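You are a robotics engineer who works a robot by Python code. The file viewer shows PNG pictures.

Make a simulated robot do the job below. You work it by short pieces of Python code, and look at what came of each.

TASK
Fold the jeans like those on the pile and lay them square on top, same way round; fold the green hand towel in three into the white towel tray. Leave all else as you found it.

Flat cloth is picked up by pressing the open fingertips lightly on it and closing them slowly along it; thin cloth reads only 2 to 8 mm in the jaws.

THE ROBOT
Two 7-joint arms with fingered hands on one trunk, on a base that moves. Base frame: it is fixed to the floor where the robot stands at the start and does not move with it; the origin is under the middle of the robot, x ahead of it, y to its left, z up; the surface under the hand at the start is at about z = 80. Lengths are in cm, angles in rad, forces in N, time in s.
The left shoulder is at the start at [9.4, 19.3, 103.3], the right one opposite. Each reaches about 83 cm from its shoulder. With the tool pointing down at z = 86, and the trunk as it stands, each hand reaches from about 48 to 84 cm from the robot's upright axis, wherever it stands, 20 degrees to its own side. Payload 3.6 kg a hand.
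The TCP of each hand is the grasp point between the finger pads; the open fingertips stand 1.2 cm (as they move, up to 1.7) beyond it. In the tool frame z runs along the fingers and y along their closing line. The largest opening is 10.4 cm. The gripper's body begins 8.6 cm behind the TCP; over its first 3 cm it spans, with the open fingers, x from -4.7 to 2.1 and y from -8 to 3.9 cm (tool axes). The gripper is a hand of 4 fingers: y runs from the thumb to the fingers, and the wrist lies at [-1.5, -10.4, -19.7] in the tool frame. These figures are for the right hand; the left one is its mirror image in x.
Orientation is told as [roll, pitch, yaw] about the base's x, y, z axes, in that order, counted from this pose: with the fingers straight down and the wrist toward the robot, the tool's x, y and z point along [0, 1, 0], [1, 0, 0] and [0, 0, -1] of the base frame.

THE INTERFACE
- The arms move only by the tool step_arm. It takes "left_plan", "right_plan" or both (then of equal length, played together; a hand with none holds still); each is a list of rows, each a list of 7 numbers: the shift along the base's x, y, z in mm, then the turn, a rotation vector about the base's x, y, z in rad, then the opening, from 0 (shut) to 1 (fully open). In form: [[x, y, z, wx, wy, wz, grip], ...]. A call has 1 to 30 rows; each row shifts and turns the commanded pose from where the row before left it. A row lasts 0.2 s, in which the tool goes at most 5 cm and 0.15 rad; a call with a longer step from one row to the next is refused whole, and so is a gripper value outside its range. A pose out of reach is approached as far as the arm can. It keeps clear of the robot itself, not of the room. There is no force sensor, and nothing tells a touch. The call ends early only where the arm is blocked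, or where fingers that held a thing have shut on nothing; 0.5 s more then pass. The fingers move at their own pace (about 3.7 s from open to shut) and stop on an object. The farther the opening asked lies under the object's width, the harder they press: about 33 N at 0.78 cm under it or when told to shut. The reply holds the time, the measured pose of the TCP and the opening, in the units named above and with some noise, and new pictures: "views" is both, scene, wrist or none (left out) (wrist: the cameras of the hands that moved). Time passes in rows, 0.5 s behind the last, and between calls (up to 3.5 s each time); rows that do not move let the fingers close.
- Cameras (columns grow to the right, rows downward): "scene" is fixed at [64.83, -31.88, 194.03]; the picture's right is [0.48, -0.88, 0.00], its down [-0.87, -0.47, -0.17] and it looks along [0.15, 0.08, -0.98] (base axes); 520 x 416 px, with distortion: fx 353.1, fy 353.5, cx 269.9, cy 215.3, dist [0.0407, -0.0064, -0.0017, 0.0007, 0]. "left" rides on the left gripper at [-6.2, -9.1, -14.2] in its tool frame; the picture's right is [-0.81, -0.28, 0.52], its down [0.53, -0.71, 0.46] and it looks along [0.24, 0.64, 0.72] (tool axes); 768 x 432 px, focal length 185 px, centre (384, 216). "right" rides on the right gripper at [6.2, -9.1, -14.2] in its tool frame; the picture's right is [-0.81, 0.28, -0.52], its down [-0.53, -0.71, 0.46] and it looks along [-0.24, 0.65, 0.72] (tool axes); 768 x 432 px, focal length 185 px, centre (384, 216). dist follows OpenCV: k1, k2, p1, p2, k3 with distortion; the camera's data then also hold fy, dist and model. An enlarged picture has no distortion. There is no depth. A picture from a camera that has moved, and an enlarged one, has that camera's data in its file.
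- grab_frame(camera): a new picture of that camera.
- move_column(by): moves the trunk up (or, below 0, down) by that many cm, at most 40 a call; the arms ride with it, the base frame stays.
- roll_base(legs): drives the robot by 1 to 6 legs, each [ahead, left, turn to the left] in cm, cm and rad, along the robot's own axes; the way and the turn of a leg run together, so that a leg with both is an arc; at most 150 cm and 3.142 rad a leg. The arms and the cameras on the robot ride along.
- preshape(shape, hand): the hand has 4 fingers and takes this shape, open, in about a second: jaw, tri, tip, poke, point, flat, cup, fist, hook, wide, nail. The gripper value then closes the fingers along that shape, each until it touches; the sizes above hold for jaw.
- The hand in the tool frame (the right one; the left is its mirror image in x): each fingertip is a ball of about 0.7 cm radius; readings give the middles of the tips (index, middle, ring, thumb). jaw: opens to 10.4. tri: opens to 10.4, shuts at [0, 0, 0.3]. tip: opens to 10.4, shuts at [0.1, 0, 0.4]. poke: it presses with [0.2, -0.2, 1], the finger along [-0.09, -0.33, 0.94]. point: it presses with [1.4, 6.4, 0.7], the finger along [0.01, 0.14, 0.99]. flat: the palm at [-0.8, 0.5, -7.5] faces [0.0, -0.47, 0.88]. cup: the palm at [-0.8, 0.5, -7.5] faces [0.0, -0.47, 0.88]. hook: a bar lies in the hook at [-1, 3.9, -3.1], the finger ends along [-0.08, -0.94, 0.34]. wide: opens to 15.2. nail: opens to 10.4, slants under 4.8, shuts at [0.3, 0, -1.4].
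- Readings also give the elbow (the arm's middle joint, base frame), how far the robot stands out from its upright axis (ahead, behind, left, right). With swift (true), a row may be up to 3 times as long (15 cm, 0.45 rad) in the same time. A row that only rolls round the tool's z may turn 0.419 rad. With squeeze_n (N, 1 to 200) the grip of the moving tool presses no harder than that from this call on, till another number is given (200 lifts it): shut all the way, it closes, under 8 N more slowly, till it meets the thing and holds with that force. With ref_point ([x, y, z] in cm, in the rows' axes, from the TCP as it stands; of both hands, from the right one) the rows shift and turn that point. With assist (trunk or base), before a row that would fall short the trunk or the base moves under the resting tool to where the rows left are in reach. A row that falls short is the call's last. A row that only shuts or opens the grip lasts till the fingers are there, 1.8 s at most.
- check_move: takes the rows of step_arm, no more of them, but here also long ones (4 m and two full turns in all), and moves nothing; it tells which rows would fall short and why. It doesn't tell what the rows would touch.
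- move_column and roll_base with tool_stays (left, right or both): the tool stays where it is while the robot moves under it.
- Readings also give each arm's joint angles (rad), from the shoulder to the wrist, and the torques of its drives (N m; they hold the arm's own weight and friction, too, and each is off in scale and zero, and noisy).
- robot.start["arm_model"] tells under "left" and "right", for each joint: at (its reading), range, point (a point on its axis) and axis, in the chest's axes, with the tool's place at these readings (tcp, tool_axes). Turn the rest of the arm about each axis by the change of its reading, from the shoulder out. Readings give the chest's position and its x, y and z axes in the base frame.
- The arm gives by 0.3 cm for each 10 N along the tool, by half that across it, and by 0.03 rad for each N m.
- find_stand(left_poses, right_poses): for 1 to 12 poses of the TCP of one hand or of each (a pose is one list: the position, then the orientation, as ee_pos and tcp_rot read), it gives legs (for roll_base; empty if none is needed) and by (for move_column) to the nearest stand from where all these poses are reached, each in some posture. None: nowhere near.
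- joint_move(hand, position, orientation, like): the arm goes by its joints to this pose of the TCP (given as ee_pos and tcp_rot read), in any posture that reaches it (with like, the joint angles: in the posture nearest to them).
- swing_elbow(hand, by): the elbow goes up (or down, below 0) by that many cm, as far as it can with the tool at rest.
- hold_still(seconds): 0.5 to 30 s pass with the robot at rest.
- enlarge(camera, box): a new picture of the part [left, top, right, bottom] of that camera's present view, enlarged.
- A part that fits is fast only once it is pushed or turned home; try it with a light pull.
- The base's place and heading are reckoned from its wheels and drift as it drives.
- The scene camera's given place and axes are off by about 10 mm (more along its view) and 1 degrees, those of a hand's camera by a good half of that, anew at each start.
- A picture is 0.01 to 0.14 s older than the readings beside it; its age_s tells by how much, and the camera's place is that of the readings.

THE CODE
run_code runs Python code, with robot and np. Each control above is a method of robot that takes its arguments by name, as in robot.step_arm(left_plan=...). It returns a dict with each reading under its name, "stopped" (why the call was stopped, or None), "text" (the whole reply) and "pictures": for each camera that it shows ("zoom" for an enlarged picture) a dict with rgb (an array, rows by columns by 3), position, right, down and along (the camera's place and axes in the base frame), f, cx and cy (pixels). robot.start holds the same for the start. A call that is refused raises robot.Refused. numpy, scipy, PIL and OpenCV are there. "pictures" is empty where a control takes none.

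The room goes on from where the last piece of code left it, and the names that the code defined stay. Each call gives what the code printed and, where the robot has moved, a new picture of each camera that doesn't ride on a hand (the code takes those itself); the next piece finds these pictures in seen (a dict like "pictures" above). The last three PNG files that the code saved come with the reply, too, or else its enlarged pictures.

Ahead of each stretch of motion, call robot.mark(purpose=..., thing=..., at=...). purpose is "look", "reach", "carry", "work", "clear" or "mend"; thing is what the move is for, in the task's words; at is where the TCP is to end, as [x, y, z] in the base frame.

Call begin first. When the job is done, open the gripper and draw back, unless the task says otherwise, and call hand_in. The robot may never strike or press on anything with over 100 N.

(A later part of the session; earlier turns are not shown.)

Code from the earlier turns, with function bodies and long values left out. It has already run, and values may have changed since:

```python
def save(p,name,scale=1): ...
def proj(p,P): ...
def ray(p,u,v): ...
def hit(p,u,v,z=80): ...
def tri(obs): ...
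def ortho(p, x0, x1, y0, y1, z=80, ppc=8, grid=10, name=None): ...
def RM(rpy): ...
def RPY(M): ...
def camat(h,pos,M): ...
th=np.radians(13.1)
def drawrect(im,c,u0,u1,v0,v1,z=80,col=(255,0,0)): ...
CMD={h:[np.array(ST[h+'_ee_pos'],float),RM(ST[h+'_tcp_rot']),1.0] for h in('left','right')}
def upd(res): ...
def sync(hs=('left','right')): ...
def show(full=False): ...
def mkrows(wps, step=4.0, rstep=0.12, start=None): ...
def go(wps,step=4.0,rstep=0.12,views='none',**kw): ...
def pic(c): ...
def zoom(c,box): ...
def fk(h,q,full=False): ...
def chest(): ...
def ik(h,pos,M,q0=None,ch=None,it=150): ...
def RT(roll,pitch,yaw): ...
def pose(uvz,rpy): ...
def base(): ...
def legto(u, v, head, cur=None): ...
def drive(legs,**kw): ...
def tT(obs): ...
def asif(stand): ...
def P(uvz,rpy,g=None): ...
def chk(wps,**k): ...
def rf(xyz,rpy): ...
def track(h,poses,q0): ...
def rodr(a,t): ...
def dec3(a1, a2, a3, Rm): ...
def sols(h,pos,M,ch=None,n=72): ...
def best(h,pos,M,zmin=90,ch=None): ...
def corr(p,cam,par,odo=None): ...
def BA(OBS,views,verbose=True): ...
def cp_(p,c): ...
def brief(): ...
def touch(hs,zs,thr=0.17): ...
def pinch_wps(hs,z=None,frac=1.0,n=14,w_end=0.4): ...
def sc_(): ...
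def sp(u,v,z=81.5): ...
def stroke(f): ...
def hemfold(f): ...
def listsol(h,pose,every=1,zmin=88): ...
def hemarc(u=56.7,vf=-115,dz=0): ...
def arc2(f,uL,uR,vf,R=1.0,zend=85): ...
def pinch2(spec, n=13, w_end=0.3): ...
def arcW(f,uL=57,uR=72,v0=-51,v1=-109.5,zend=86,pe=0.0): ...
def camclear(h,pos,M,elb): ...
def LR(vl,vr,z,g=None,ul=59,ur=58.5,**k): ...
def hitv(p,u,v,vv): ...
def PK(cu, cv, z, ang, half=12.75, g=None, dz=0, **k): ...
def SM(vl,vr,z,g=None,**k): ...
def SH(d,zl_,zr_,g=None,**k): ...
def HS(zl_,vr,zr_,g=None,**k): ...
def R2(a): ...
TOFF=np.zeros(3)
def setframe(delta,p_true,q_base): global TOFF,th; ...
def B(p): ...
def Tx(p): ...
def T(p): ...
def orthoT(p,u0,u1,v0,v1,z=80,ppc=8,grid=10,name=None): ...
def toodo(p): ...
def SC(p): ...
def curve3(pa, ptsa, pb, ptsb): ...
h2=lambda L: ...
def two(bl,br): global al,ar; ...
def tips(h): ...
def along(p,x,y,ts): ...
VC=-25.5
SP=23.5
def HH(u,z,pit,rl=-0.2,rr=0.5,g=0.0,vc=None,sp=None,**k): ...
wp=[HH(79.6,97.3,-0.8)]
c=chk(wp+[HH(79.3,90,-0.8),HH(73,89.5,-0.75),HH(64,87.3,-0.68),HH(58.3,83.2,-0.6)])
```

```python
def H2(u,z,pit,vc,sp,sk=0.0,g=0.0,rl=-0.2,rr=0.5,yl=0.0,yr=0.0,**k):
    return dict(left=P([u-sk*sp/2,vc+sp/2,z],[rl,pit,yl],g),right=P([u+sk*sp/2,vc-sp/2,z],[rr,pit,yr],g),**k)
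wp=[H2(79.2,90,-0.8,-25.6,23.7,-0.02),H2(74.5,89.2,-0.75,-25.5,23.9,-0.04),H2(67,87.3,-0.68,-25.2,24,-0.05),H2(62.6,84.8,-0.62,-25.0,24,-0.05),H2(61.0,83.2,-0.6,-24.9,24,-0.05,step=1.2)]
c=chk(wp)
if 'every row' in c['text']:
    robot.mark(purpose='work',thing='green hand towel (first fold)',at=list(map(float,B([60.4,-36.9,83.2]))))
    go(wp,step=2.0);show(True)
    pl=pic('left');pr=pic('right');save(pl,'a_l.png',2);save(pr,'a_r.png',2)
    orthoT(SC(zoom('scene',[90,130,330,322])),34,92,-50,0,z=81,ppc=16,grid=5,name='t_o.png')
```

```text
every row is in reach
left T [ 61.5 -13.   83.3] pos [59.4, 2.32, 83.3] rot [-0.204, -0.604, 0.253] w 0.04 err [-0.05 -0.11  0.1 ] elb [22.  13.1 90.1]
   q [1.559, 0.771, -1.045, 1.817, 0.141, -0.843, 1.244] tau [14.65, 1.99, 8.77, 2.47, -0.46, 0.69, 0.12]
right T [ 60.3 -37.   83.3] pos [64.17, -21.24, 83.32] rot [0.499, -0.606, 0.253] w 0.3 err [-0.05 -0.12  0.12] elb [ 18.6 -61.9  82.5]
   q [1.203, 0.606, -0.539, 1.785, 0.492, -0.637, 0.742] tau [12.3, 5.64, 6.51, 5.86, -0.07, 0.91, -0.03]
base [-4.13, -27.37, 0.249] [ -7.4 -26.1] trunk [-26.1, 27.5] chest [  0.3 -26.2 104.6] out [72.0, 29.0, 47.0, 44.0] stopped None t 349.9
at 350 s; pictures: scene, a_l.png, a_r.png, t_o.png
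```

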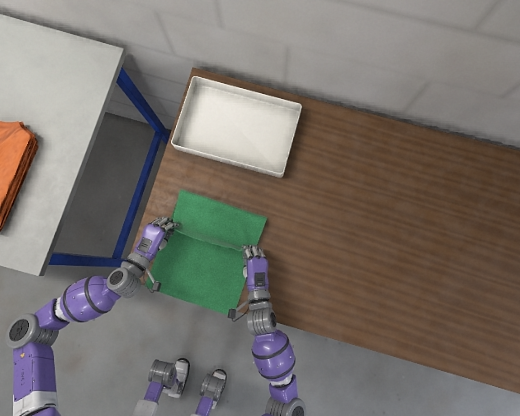

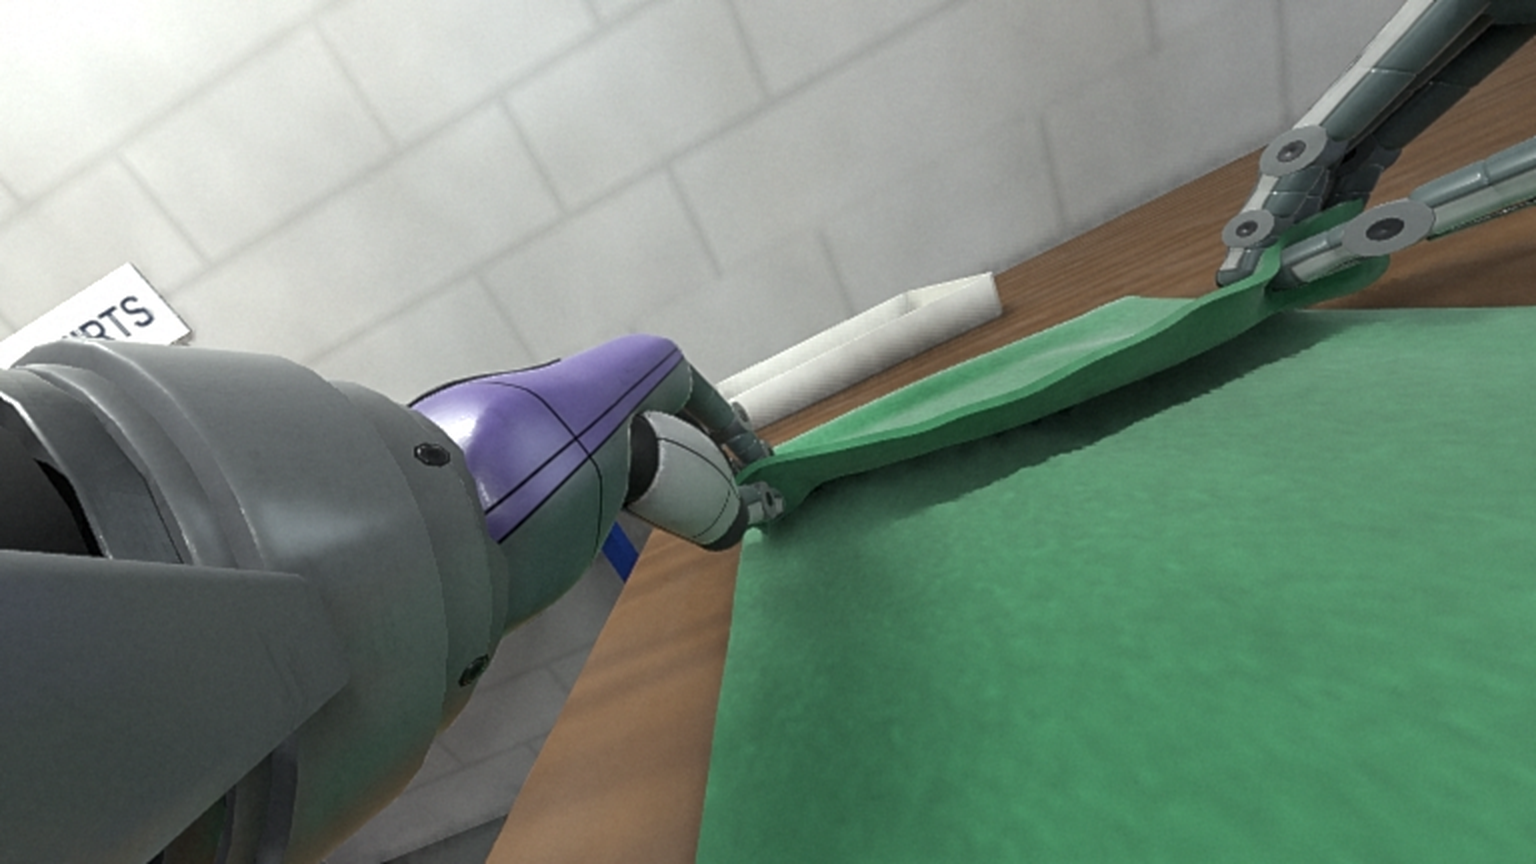

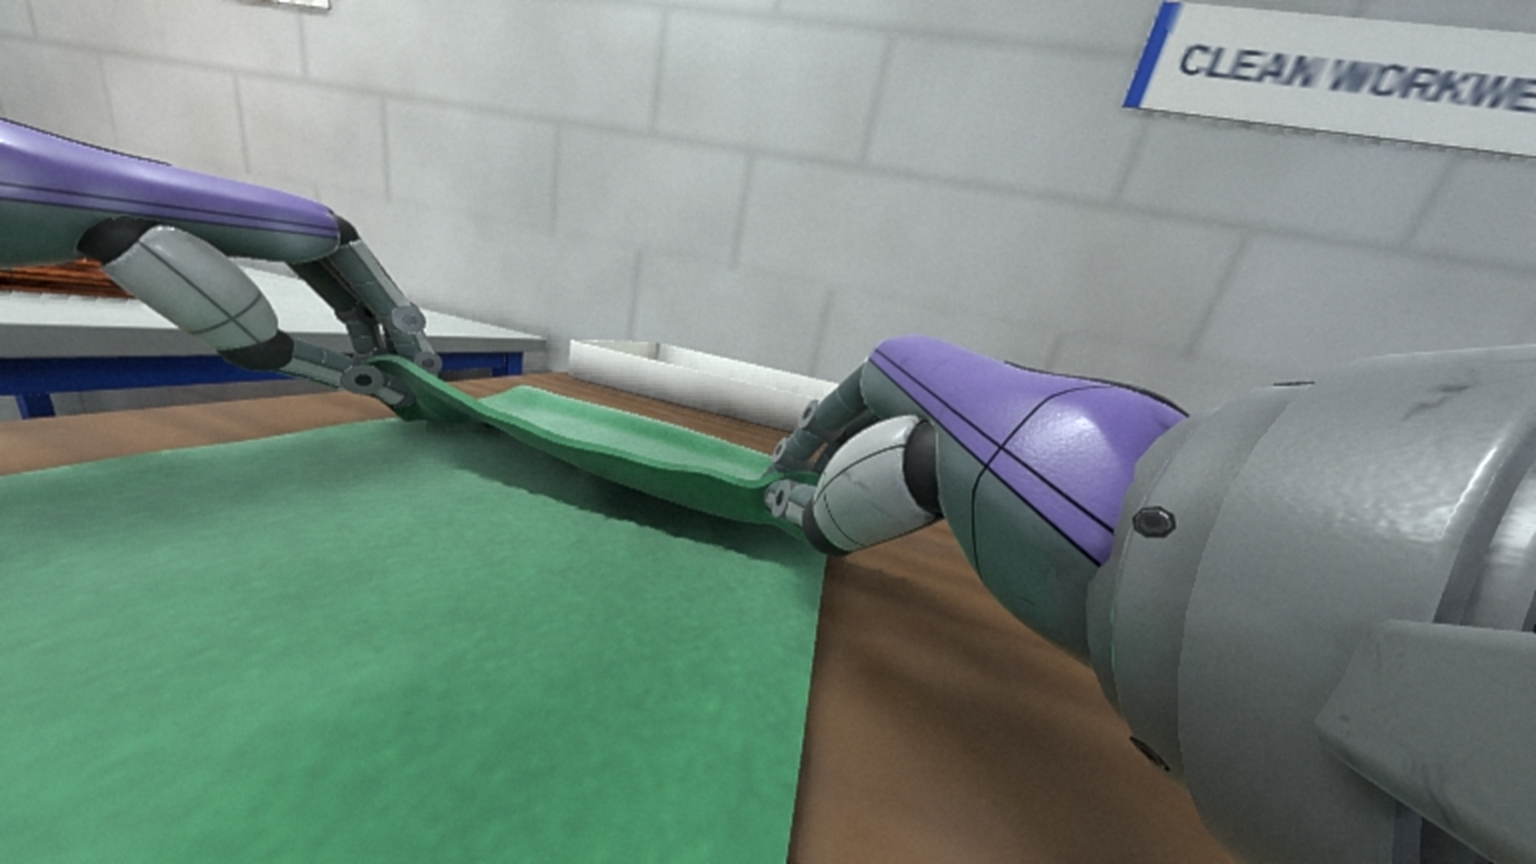

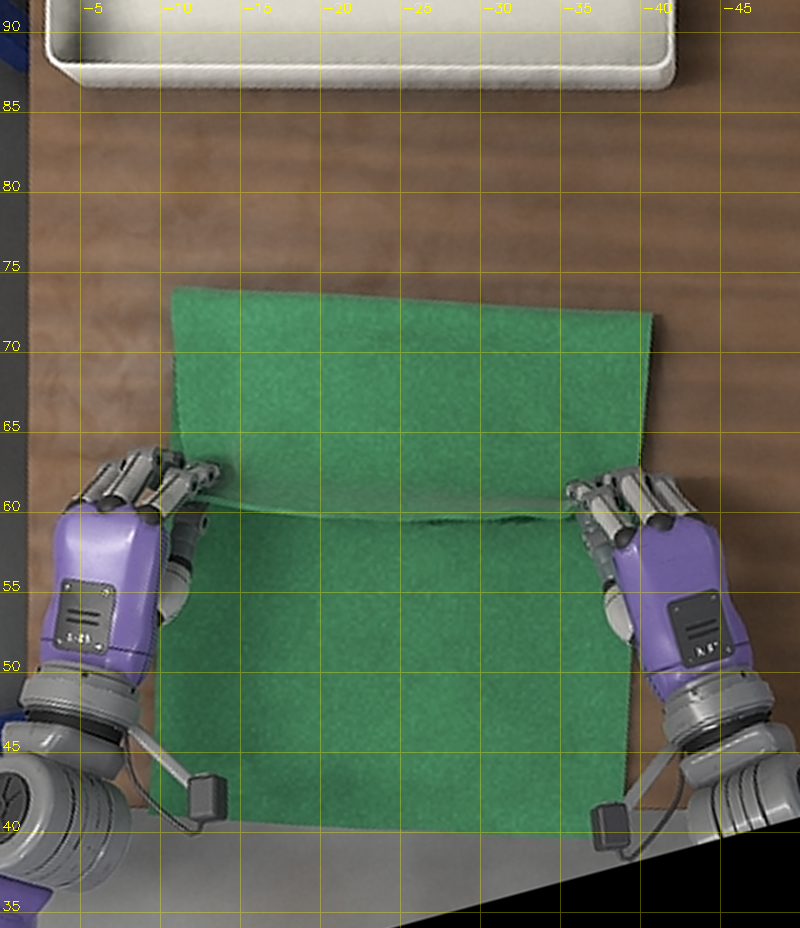

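```python
for pit,yw in((-0.35,0.5),(-0.5,0.6),(-0.6,0.8),(-0.7,0.8),(-0.5,0.3)):
    print(pit,yw,'L',best('left',*P([39.5,-11,80],[0,pit,-yw])[:2],zmin=80).split('|')[1],'R',best('right',*P([39.5,-37,80],[0,pit,yw])[:2],zmin=80).split('|')[1])
wp=[H2(60.4,84.2,-0.6,-24.9,24,-0.05,g=0.35,n=7),H2(57.2,84.7,-0.58,-24.9,25,-0.05,g=0.4,step=1.2),
    dict(left=P([46,-10,90],[0,-0.5,-0.6],0.7),right=P([45,-38.5,90],[0,-0.5,0.6],0.7),n=7)]
c=chk(wp)
if 'every row' in c['text']:
    robot.mark(purpose='clear',thing='green hand towel (far corners)',at=list(map(float,B([57.2,-37.4,84.7]))))
    go(wp[:2])
    robot.mark(purpose='reach',thing='green hand towel (near corners)',at=list(map(float,B([45,-38.5,90]))))
    go(wp[2:]);show(True)
    pl=pic('left');pr=pic('right');save(pl,'a_l.png',2);save(pr,'a_r.png',2)
    orthoT(SC(zoom('scene',[90,130,330,322])),34,92,-50,0,z=81,ppc=16,grid=5,name='t_o.png')
```

```text
-0.35 0.5 L  -1: m0.06 q[ 0.69  0.75 -0.13  2.45  0.71 -1.19  0.24] ez80 R  -1: m0.03 q[ 2.7   0.96 -2.53  2.48  0.04 -0.8   1.81] ez111
-0.5 0.6 L  -1: m0.10 q[ 0.53  0.75 -0.01  2.42  0.85 -0.92  0.02] ez80 R  -1: m0.06 q[ 2.54  1.13 -2.45  2.46 -0.27 -0.68  1.8 ] ez106
-0.6 0.8 L  -1: m0.23 q[ 0.5   0.73  0.07  2.29  1.29 -0.84 -0.44] ez80 R  -1: m0.17 q[ 2.29  1.28 -2.21  2.34 -0.57 -0.32  1.87] ez103
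-0.7 0.8 L  -1: m0.25 q[ 0.43  0.72  0.09  2.26  1.41 -0.71 -0.59] ez80 R  -1: m0.19 q[ 2.36  1.26 -2.37  2.32 -1.05 -0.43  2.3 ] ez103
-0.5 0.3 L  -1: none R  -1: none
every row is in reach
left T [ 46.  -10.1  90.1] pos [43.64, 1.28, 90.09] rot [0.0, -0.503, -0.346] w 7.42 err [ 0.02 -0.11  0.09] elb [ 11.6  22.6 100.1]
   q [1.768, 1.323, -1.127, 2.269, 0.965, -0.593, 0.597] tau [9.89, 1.95, 8.95, -0.84, -0.13, 0.97, 0.09]
right T [ 45.  -38.6  90. ] pos [49.71, -26.57, 90.02] rot [0.003, -0.501, 0.848] w 7.4 err [ 0.02 -0.09  0.02] elb [ 14.3 -72.   91.9]
   q [1.3, 1.066, -0.564, 2.34, 0.888, -0.913, 0.517] tau [9.43, 7.18, 7.53, 1.8, -0.25, 0.84, 0.02]
base [-4.13, -27.37, 0.249] [ -7.4 -26.1] trunk [-26.1, 27.5] chest [  0.4 -26.2 104.5] out [60.0, 29.0, 56.0, 53.0] stopped None t 354.5
at 355 s; pictures: scene, a_l.png, a_r.png, t_o.png
```

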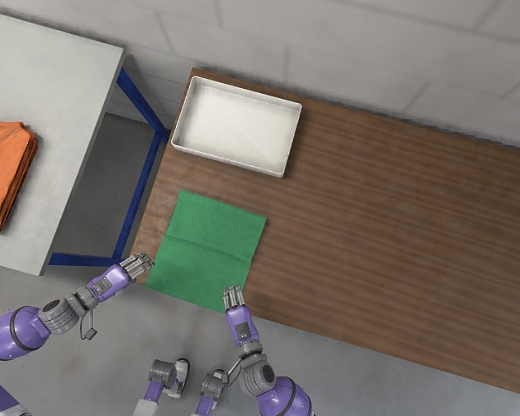

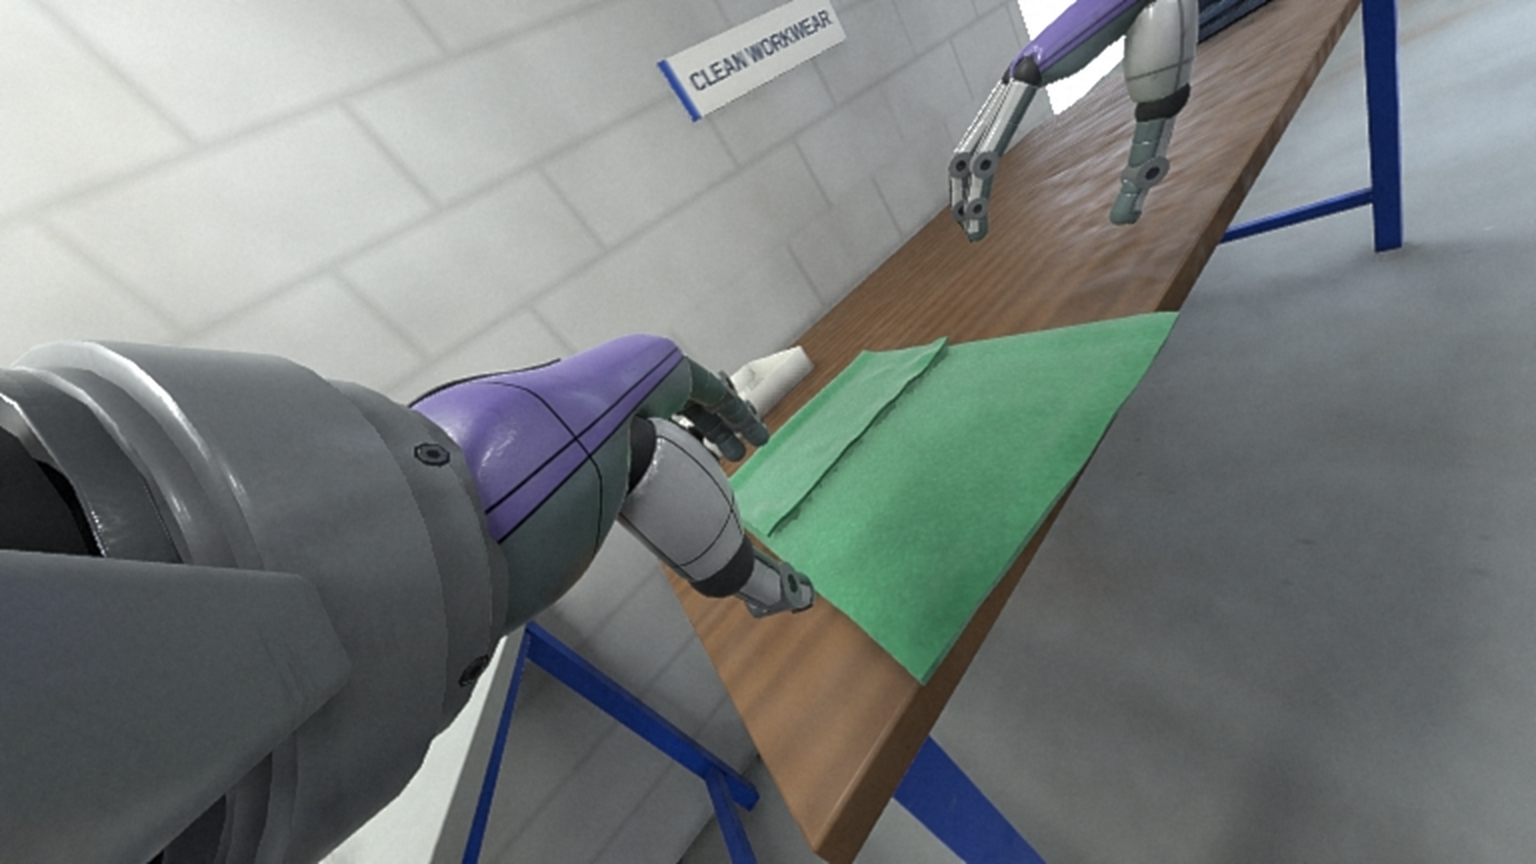

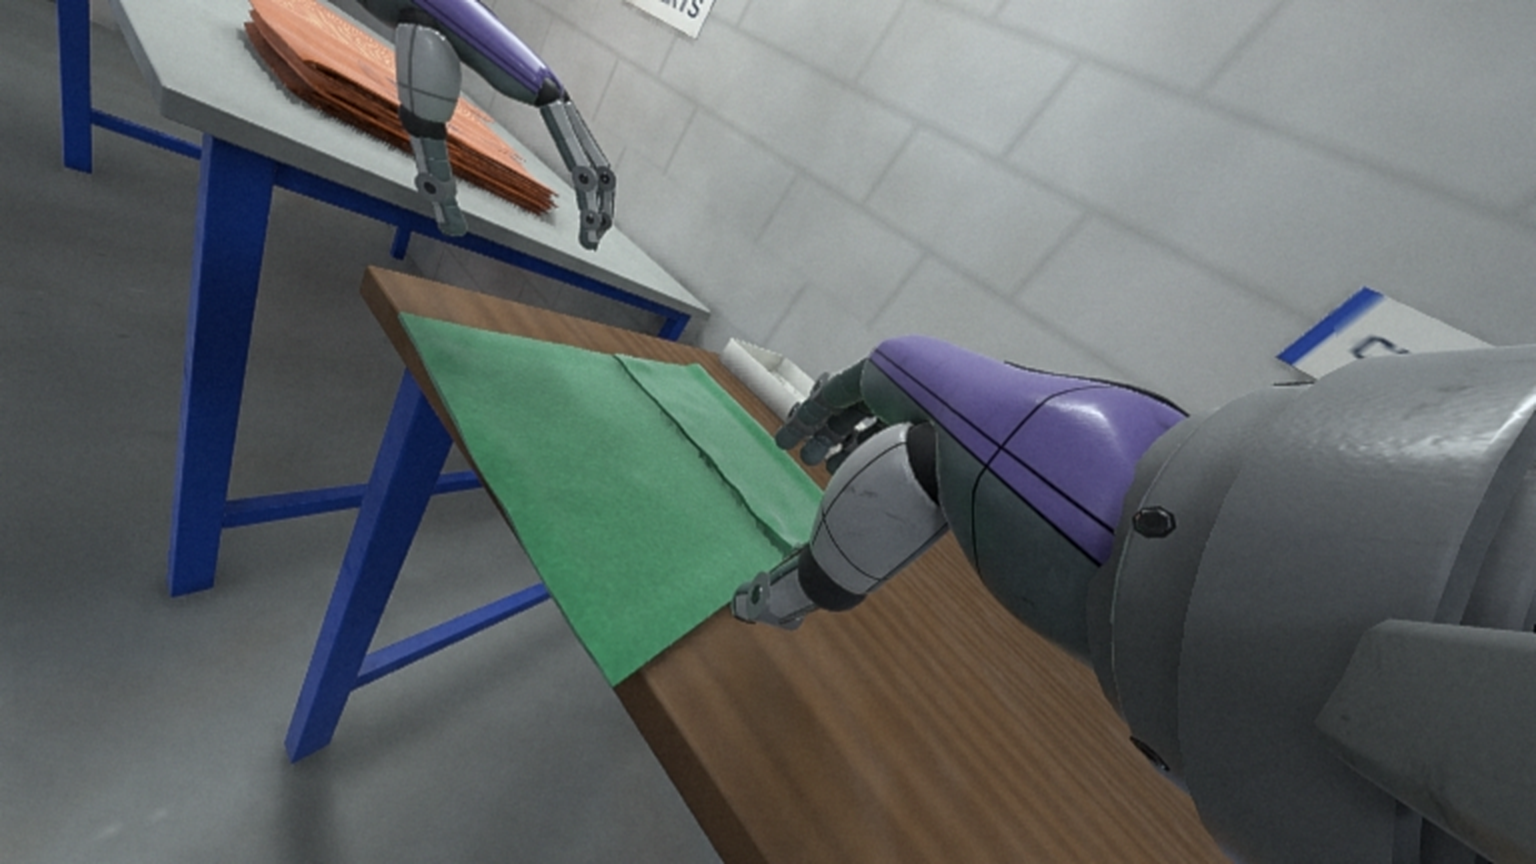

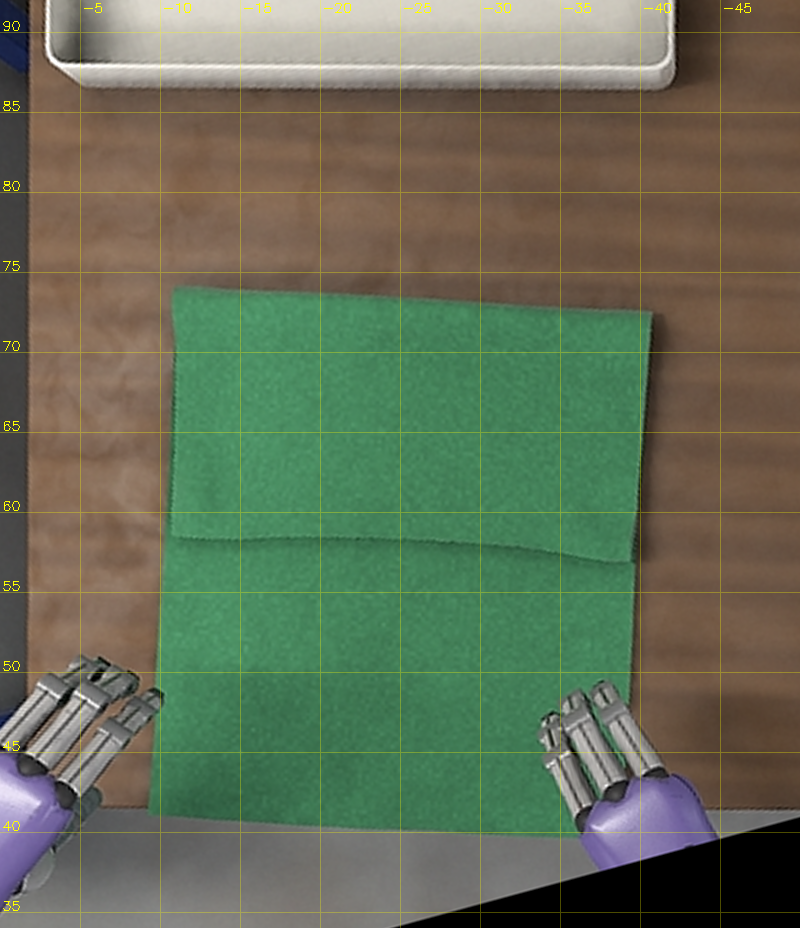

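```python
robot.mark(purpose='reach',thing='green hand towel (near corners)',at=list(map(float,B([39,-38.5,90]))))
drive([[-6.5,0,0]]);CMD['left'][2]=0.7;CMD['right'][2]=0.7;show()
pl=pic('left');pr=pic('right');save(pl,'a_l.png',2);save(pr,'a_r.png',2)
```

```text
left T [ 39.5 -10.1  90.1] pos [37.39, -0.31, 90.13] rot [-0.002, -0.503, -0.346] w 7.42 err [0. 0. 0.] elb [  5.2  22.6 100.1]
right T [ 38.6 -38.6  90.1] pos [43.51, -28.14, 90.07] rot [0.004, -0.503, 0.848] w 7.4 err [0. 0. 0.] elb [  8.  -72.   91.9]
base [-9.95, -29.34, 0.257] [-13.5 -26.5] trunk [-26.1, 27.5] chest [ -6.  -26.3 104.5] out [59.0, 29.0, 56.0, 53.0] stopped None t 355.8
at 356 s; pictures: scene, a_l.png, a_r.png
```

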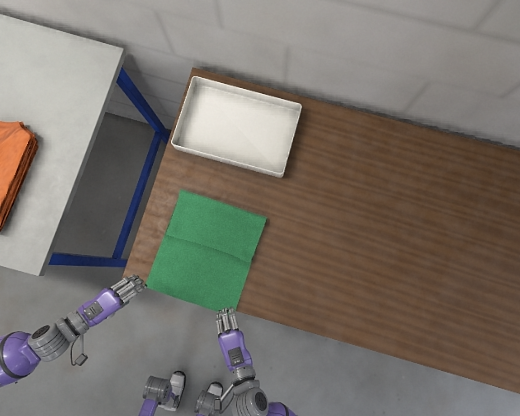

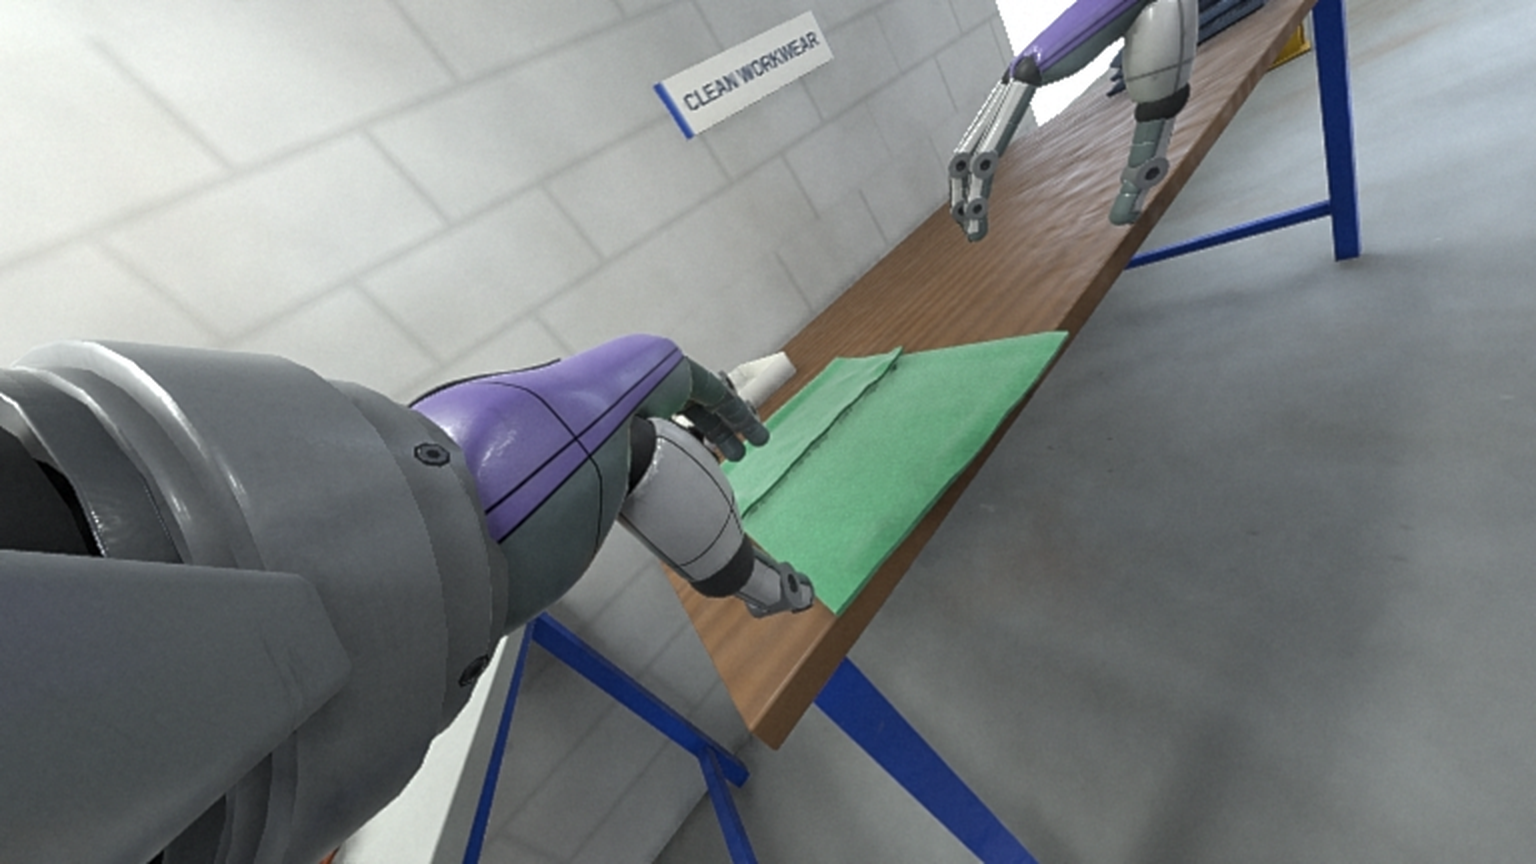

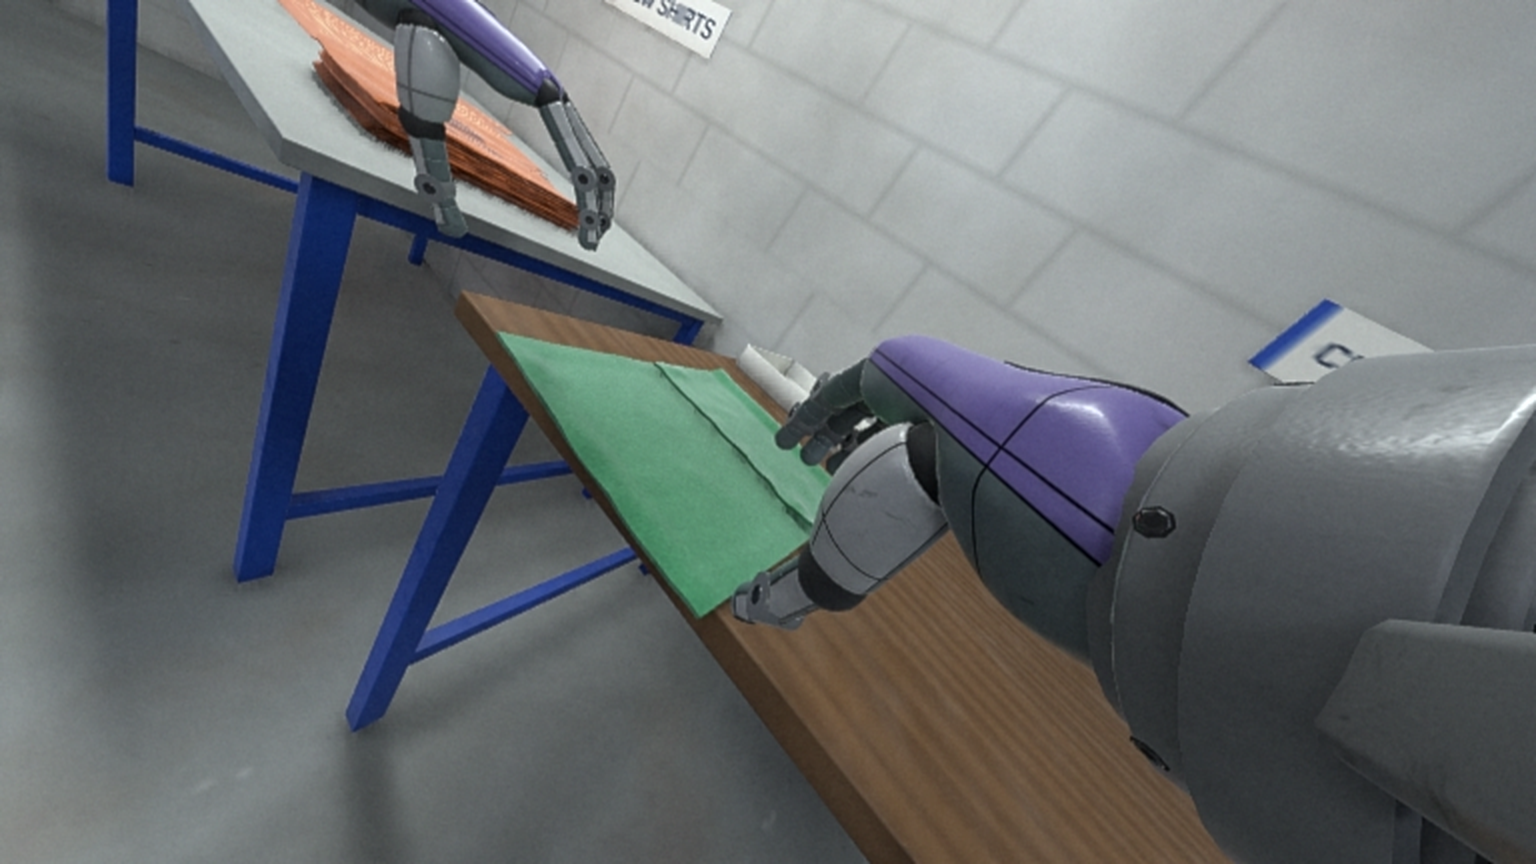

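```python
plc=cp_(pl,'left');prc=cp_(pr,'right')
print('C',tT([(plc,834/2,611/2),(prc,499/2,332/2)]),'D',tT([(plc,1068/2,332/2),(prc,698/2,615/2)]))
print('table corner top',tT([(plc,752/2,733/2),(prc,464/2,292/2)]),'bottom',tT([(plc,776/2,750/2),(prc,454/2,310/2)]))
print('flap corner R',tT([(plc,901/2,348/2),(SC(pic('scene')),248,256)])[0], 'far R',T(hit(plc,835/2,357/2,81.3)),'far L',T(hit(prc,723/2,369/2,81.3)))
def byth(h,thumb,pit,yaw,g,roll=0.0):
    # pose that puts the thumb tip's middle at table coords thumb
    M=RT(roll,pit,yaw);off=np.array([0,-(g*10.4/2+0.78),0.3])
    return (B(thumb)-M@off,M,g)
def byfi(h,fi,pit,yaw,g,roll=0.0):
    M=RT(roll,pit,yaw);off=np.array([0,(g*10.4/2+0.7),0.4])
    return (B(fi)-M@off,M,g)
def TB(ul,ur,z,g,vl=-11.4,vr=-36.5,pit=-0.7,yw=0.55,**k):
    return dict(left=byth('left',[ul,vl,z],pit,-yw,g),right=byth('right',[ur,vr,z],pit,yw,g),**k)
wp=[TB(35.5,35.2,80,0.5),TB(37.5,37.2,77.5,0.46),TB(40.1,39.5,77.4,0.45),TB(40.1,39.5,76.7,0.45),TB(38.2,38.8,76.7,0.45),TB(40.3,40.3,79.6,0.35),TB(40.9,40.9,81.2,0.0)]
c=chk(wp)
for w in wp[2:5]: print(T(w['left'][0]),T(w['right'][0]),best('left',*w['left'][:2],zmin=80).split('|')[1],best('right',*w['right'][:2],zmin=80).split('|')[1])
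```

```text
C (array([41.5, -9.2, 80.2]), [0.02, 0.02]) D (array([ 40.2, -38.9,  79.9]), [0.09, 0.09])
table corner top (array([41.8, -1.2, 79.3]), [0.09, 0.09]) bottom (array([41.5, -1.4, 77.3]), [0.03, 0.03])
flap corner R [ 58.2 -38.8  81.5] far R [ 73.5 -41.3  81.3] far L [75.  -9.8 81.3]
every row is in reach
[ 42.  -12.5  79.6] [ 41.4 -35.4  79.6]  -1: m0.37 q[ 0.76  0.77 -0.31  2.14  0.69 -0.55  0.13] ez81  -1: m0.32 q[ 2.24  1.01 -2.19  2.19 -0.57 -0.72  2.05] ez102
[ 42.  -12.5  78.9] [ 41.4 -35.4  78.9]  -1: m0.39 q[ 0.75  0.77 -0.31  2.13  0.68 -0.53  0.13] ez81  -1: m0.34 q[ 2.21  1.   -2.18  2.18 -0.6  -0.72  2.06] ez102
[ 40.1 -12.5  78.9] [ 40.7 -35.4  78.9]  -1: m0.32 q[ 0.68  0.79 -0.28  2.19  0.65 -0.52  0.16] ez81  -1: m0.31 q[ 2.21  1.01 -2.19  2.2  -0.6  -0.74  2.05] ez102
at 356 s; pictures: scene
```

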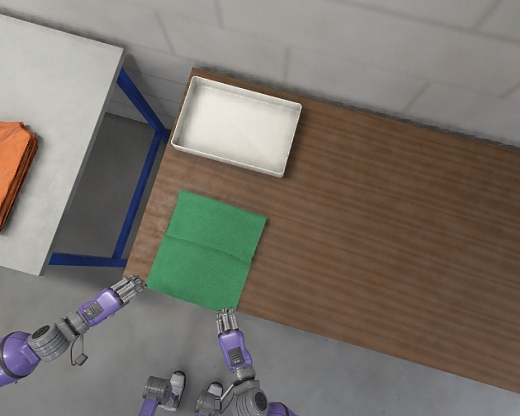

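```python
TOFF=TOFF+R2(th)@np.array([0.4,0,0])
robot.mark(purpose='reach',thing='green hand towel (near corners)',at=list(map(float,B([41.4,-35.4,78.9]))))
go([TB(35.3,35.0,81,0.52),TB(37.3,37.0,77.9,0.47,step=2),TB(40.1,39.6,77.6,0.45,step=1.4),TB(40.1,39.6,77.05,0.45,step=0.6)]);brief();print(tips('left'),tips('right'))
go([TB(40.1,39.6,76.7,0.45,step=0.6)]);brief();print(tips('left'),tips('right'))
two([320,190,480,300],[290,190,450,300])
```

```text
l z 79.36 cmd 79.29 w 4.63 tau [ 8.6  4.   7.9  2.5 -0.2  0.4  0.2] tips z [0.33 0.34 0.03 0.27] | r z 79.35 cmd 79.29 w 4.69 tau [ 7.1  6.6  6.   5.4 -0.2  0.6  0.1] tips z [ 0.43  0.35 -0.07  0.33]
[array([ 43.9, -14.4,  81.1]), array([ 44.8, -13. ,  81.1]), array([ 45.5, -11.3,  81.3]), array([ 40.1, -11.4,  77.2])] [array([ 43.4, -33.4,  81. ]), array([ 44.2, -34.9,  81.1]), array([ 44.8, -36.4,  81.4]), array([ 39.6, -36.6,  77.1])]
l z 79.17 cmd 78.94 w 4.88 tau [ 6.9  4.   5.9  2.3 -0.   0.1  0.1] tips z [0.33 0.3  0.03 0.27] | r z 79.20 cmd 78.94 w 4.75 tau [ 5.7  7.2  4.8  4.  -0.   0.   0. ] tips z [ 0.31  0.44 -0.07  0.33]
[array([ 43.9, -14.4,  81. ]), array([ 44.8, -13. ,  81. ]), array([ 45.4, -11.3,  81.1]), array([ 40.1, -11.4,  77. ])] [array([ 43.3, -33.4,  81.1]), array([ 44.2, -34.8,  80.9]), array([ 44.8, -36.4,  81.2]), array([ 39.6, -36.6,  76.9])]
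at 358 s; pictures: scene, a_zl.png, a_zr.png
```

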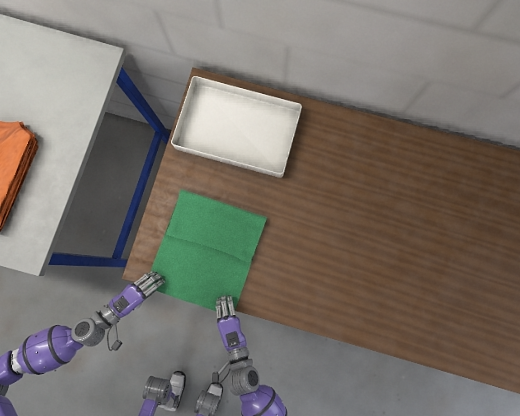

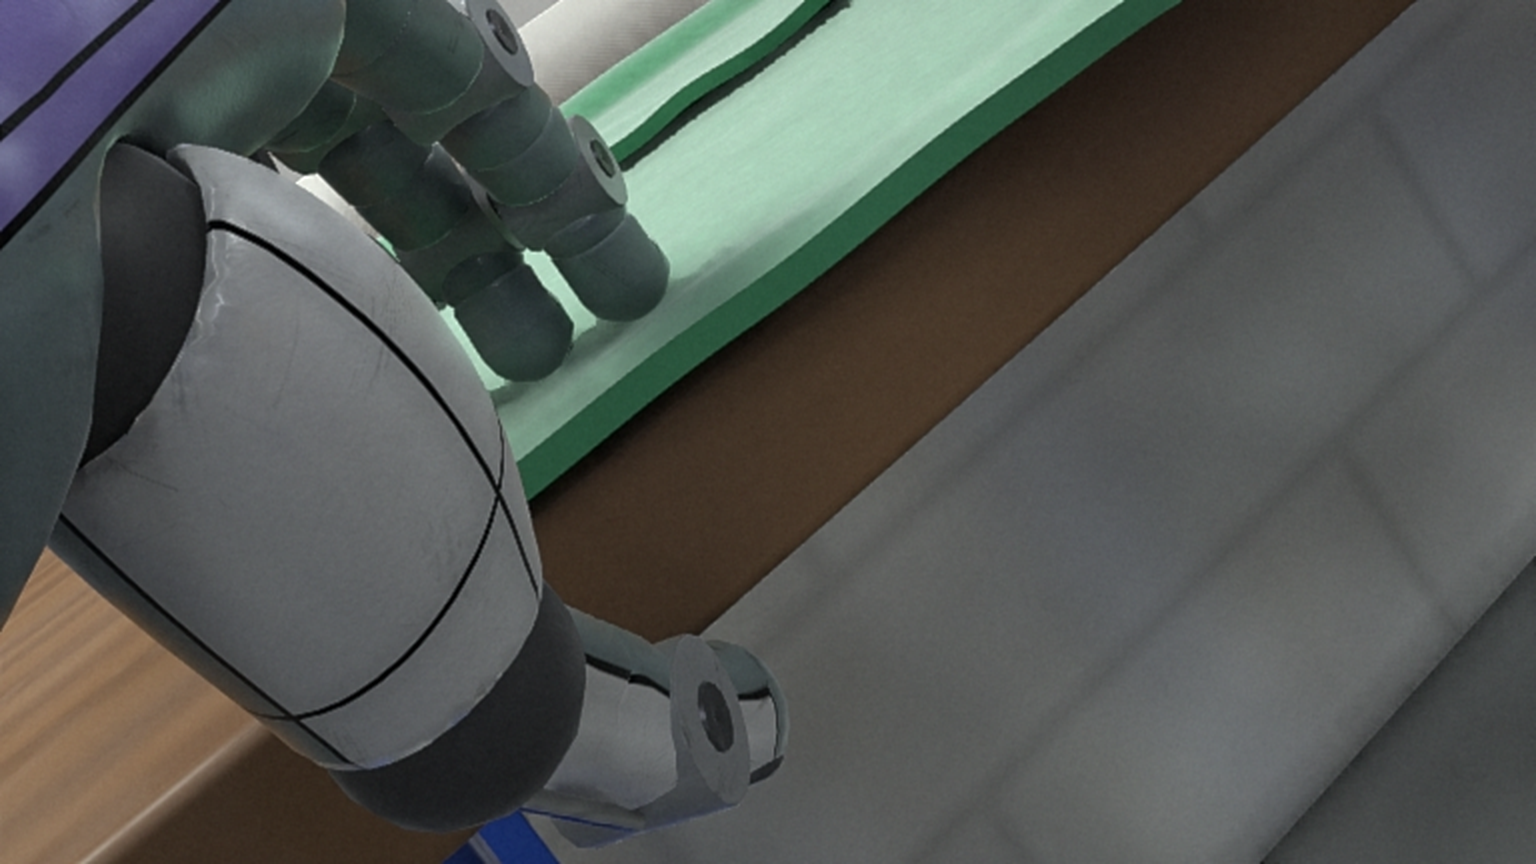

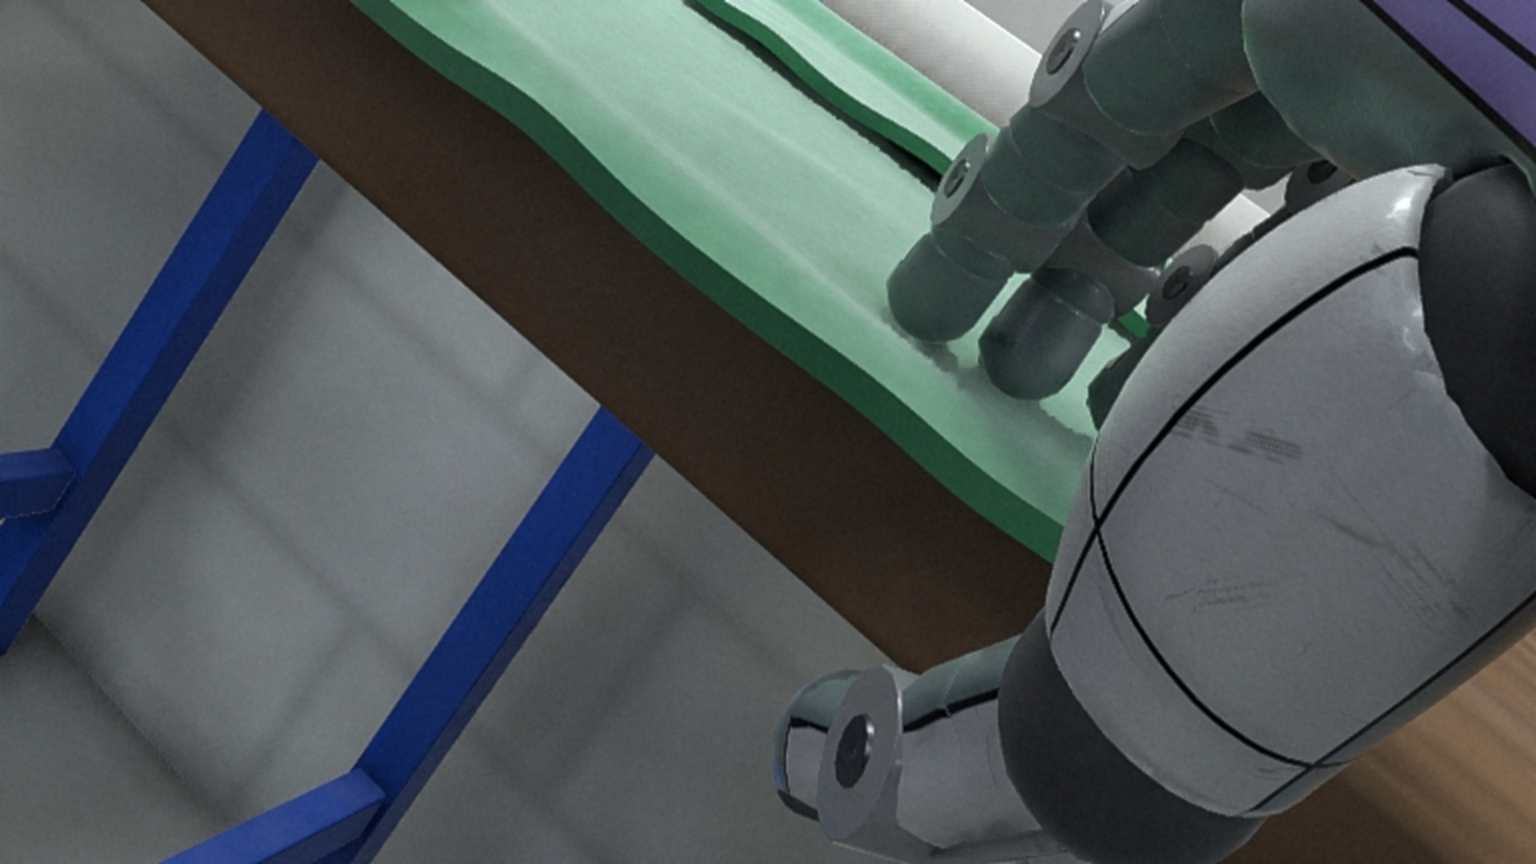

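```python
robot.mark(purpose='work',thing='green hand towel (slide its near edge over the table edge)',at=list(map(float,B([40.4,-35.4,78.9]))))
go([TB(37.9,38.6,76.75,0.45,step=0.55)]);brief();print(tips('left'),tips('right'))
two([320,190,480,300],[290,190,450,300])
orthoT(SC(zoom('scene',[110,170,300,322])),34,80,-46,-2,z=80.5,ppc=18,grid=5,name='t_o.png')
```

```text
l z 79.23 cmd 78.99 w 4.72 tau [4.9 5.5 3.6 2.6 0.2 0.2 0.2] tips z [0.39 0.43 0.03 0.27] | r z 79.24 cmd 78.99 w 4.67 tau [ 5.   8.5  3.8  3.7  0.2 -0.3 -0. ] tips z [ 0.41  0.39 -0.07  0.33]
[array([ 41.7, -14.4,  80.9]), array([ 42.6, -13. ,  80.9]), array([ 43.3, -11.3,  81.2]), array([ 38. , -11.4,  77. ])] [array([ 42.3, -33.4,  80.9]), array([ 43.3, -34.9,  81. ]), array([ 43.9, -36.5,  81.3]), array([ 38.7, -36.6,  76.9])]
at 361 s; pictures: scene, a_zl.png, a_zr.png, t_o.png
```

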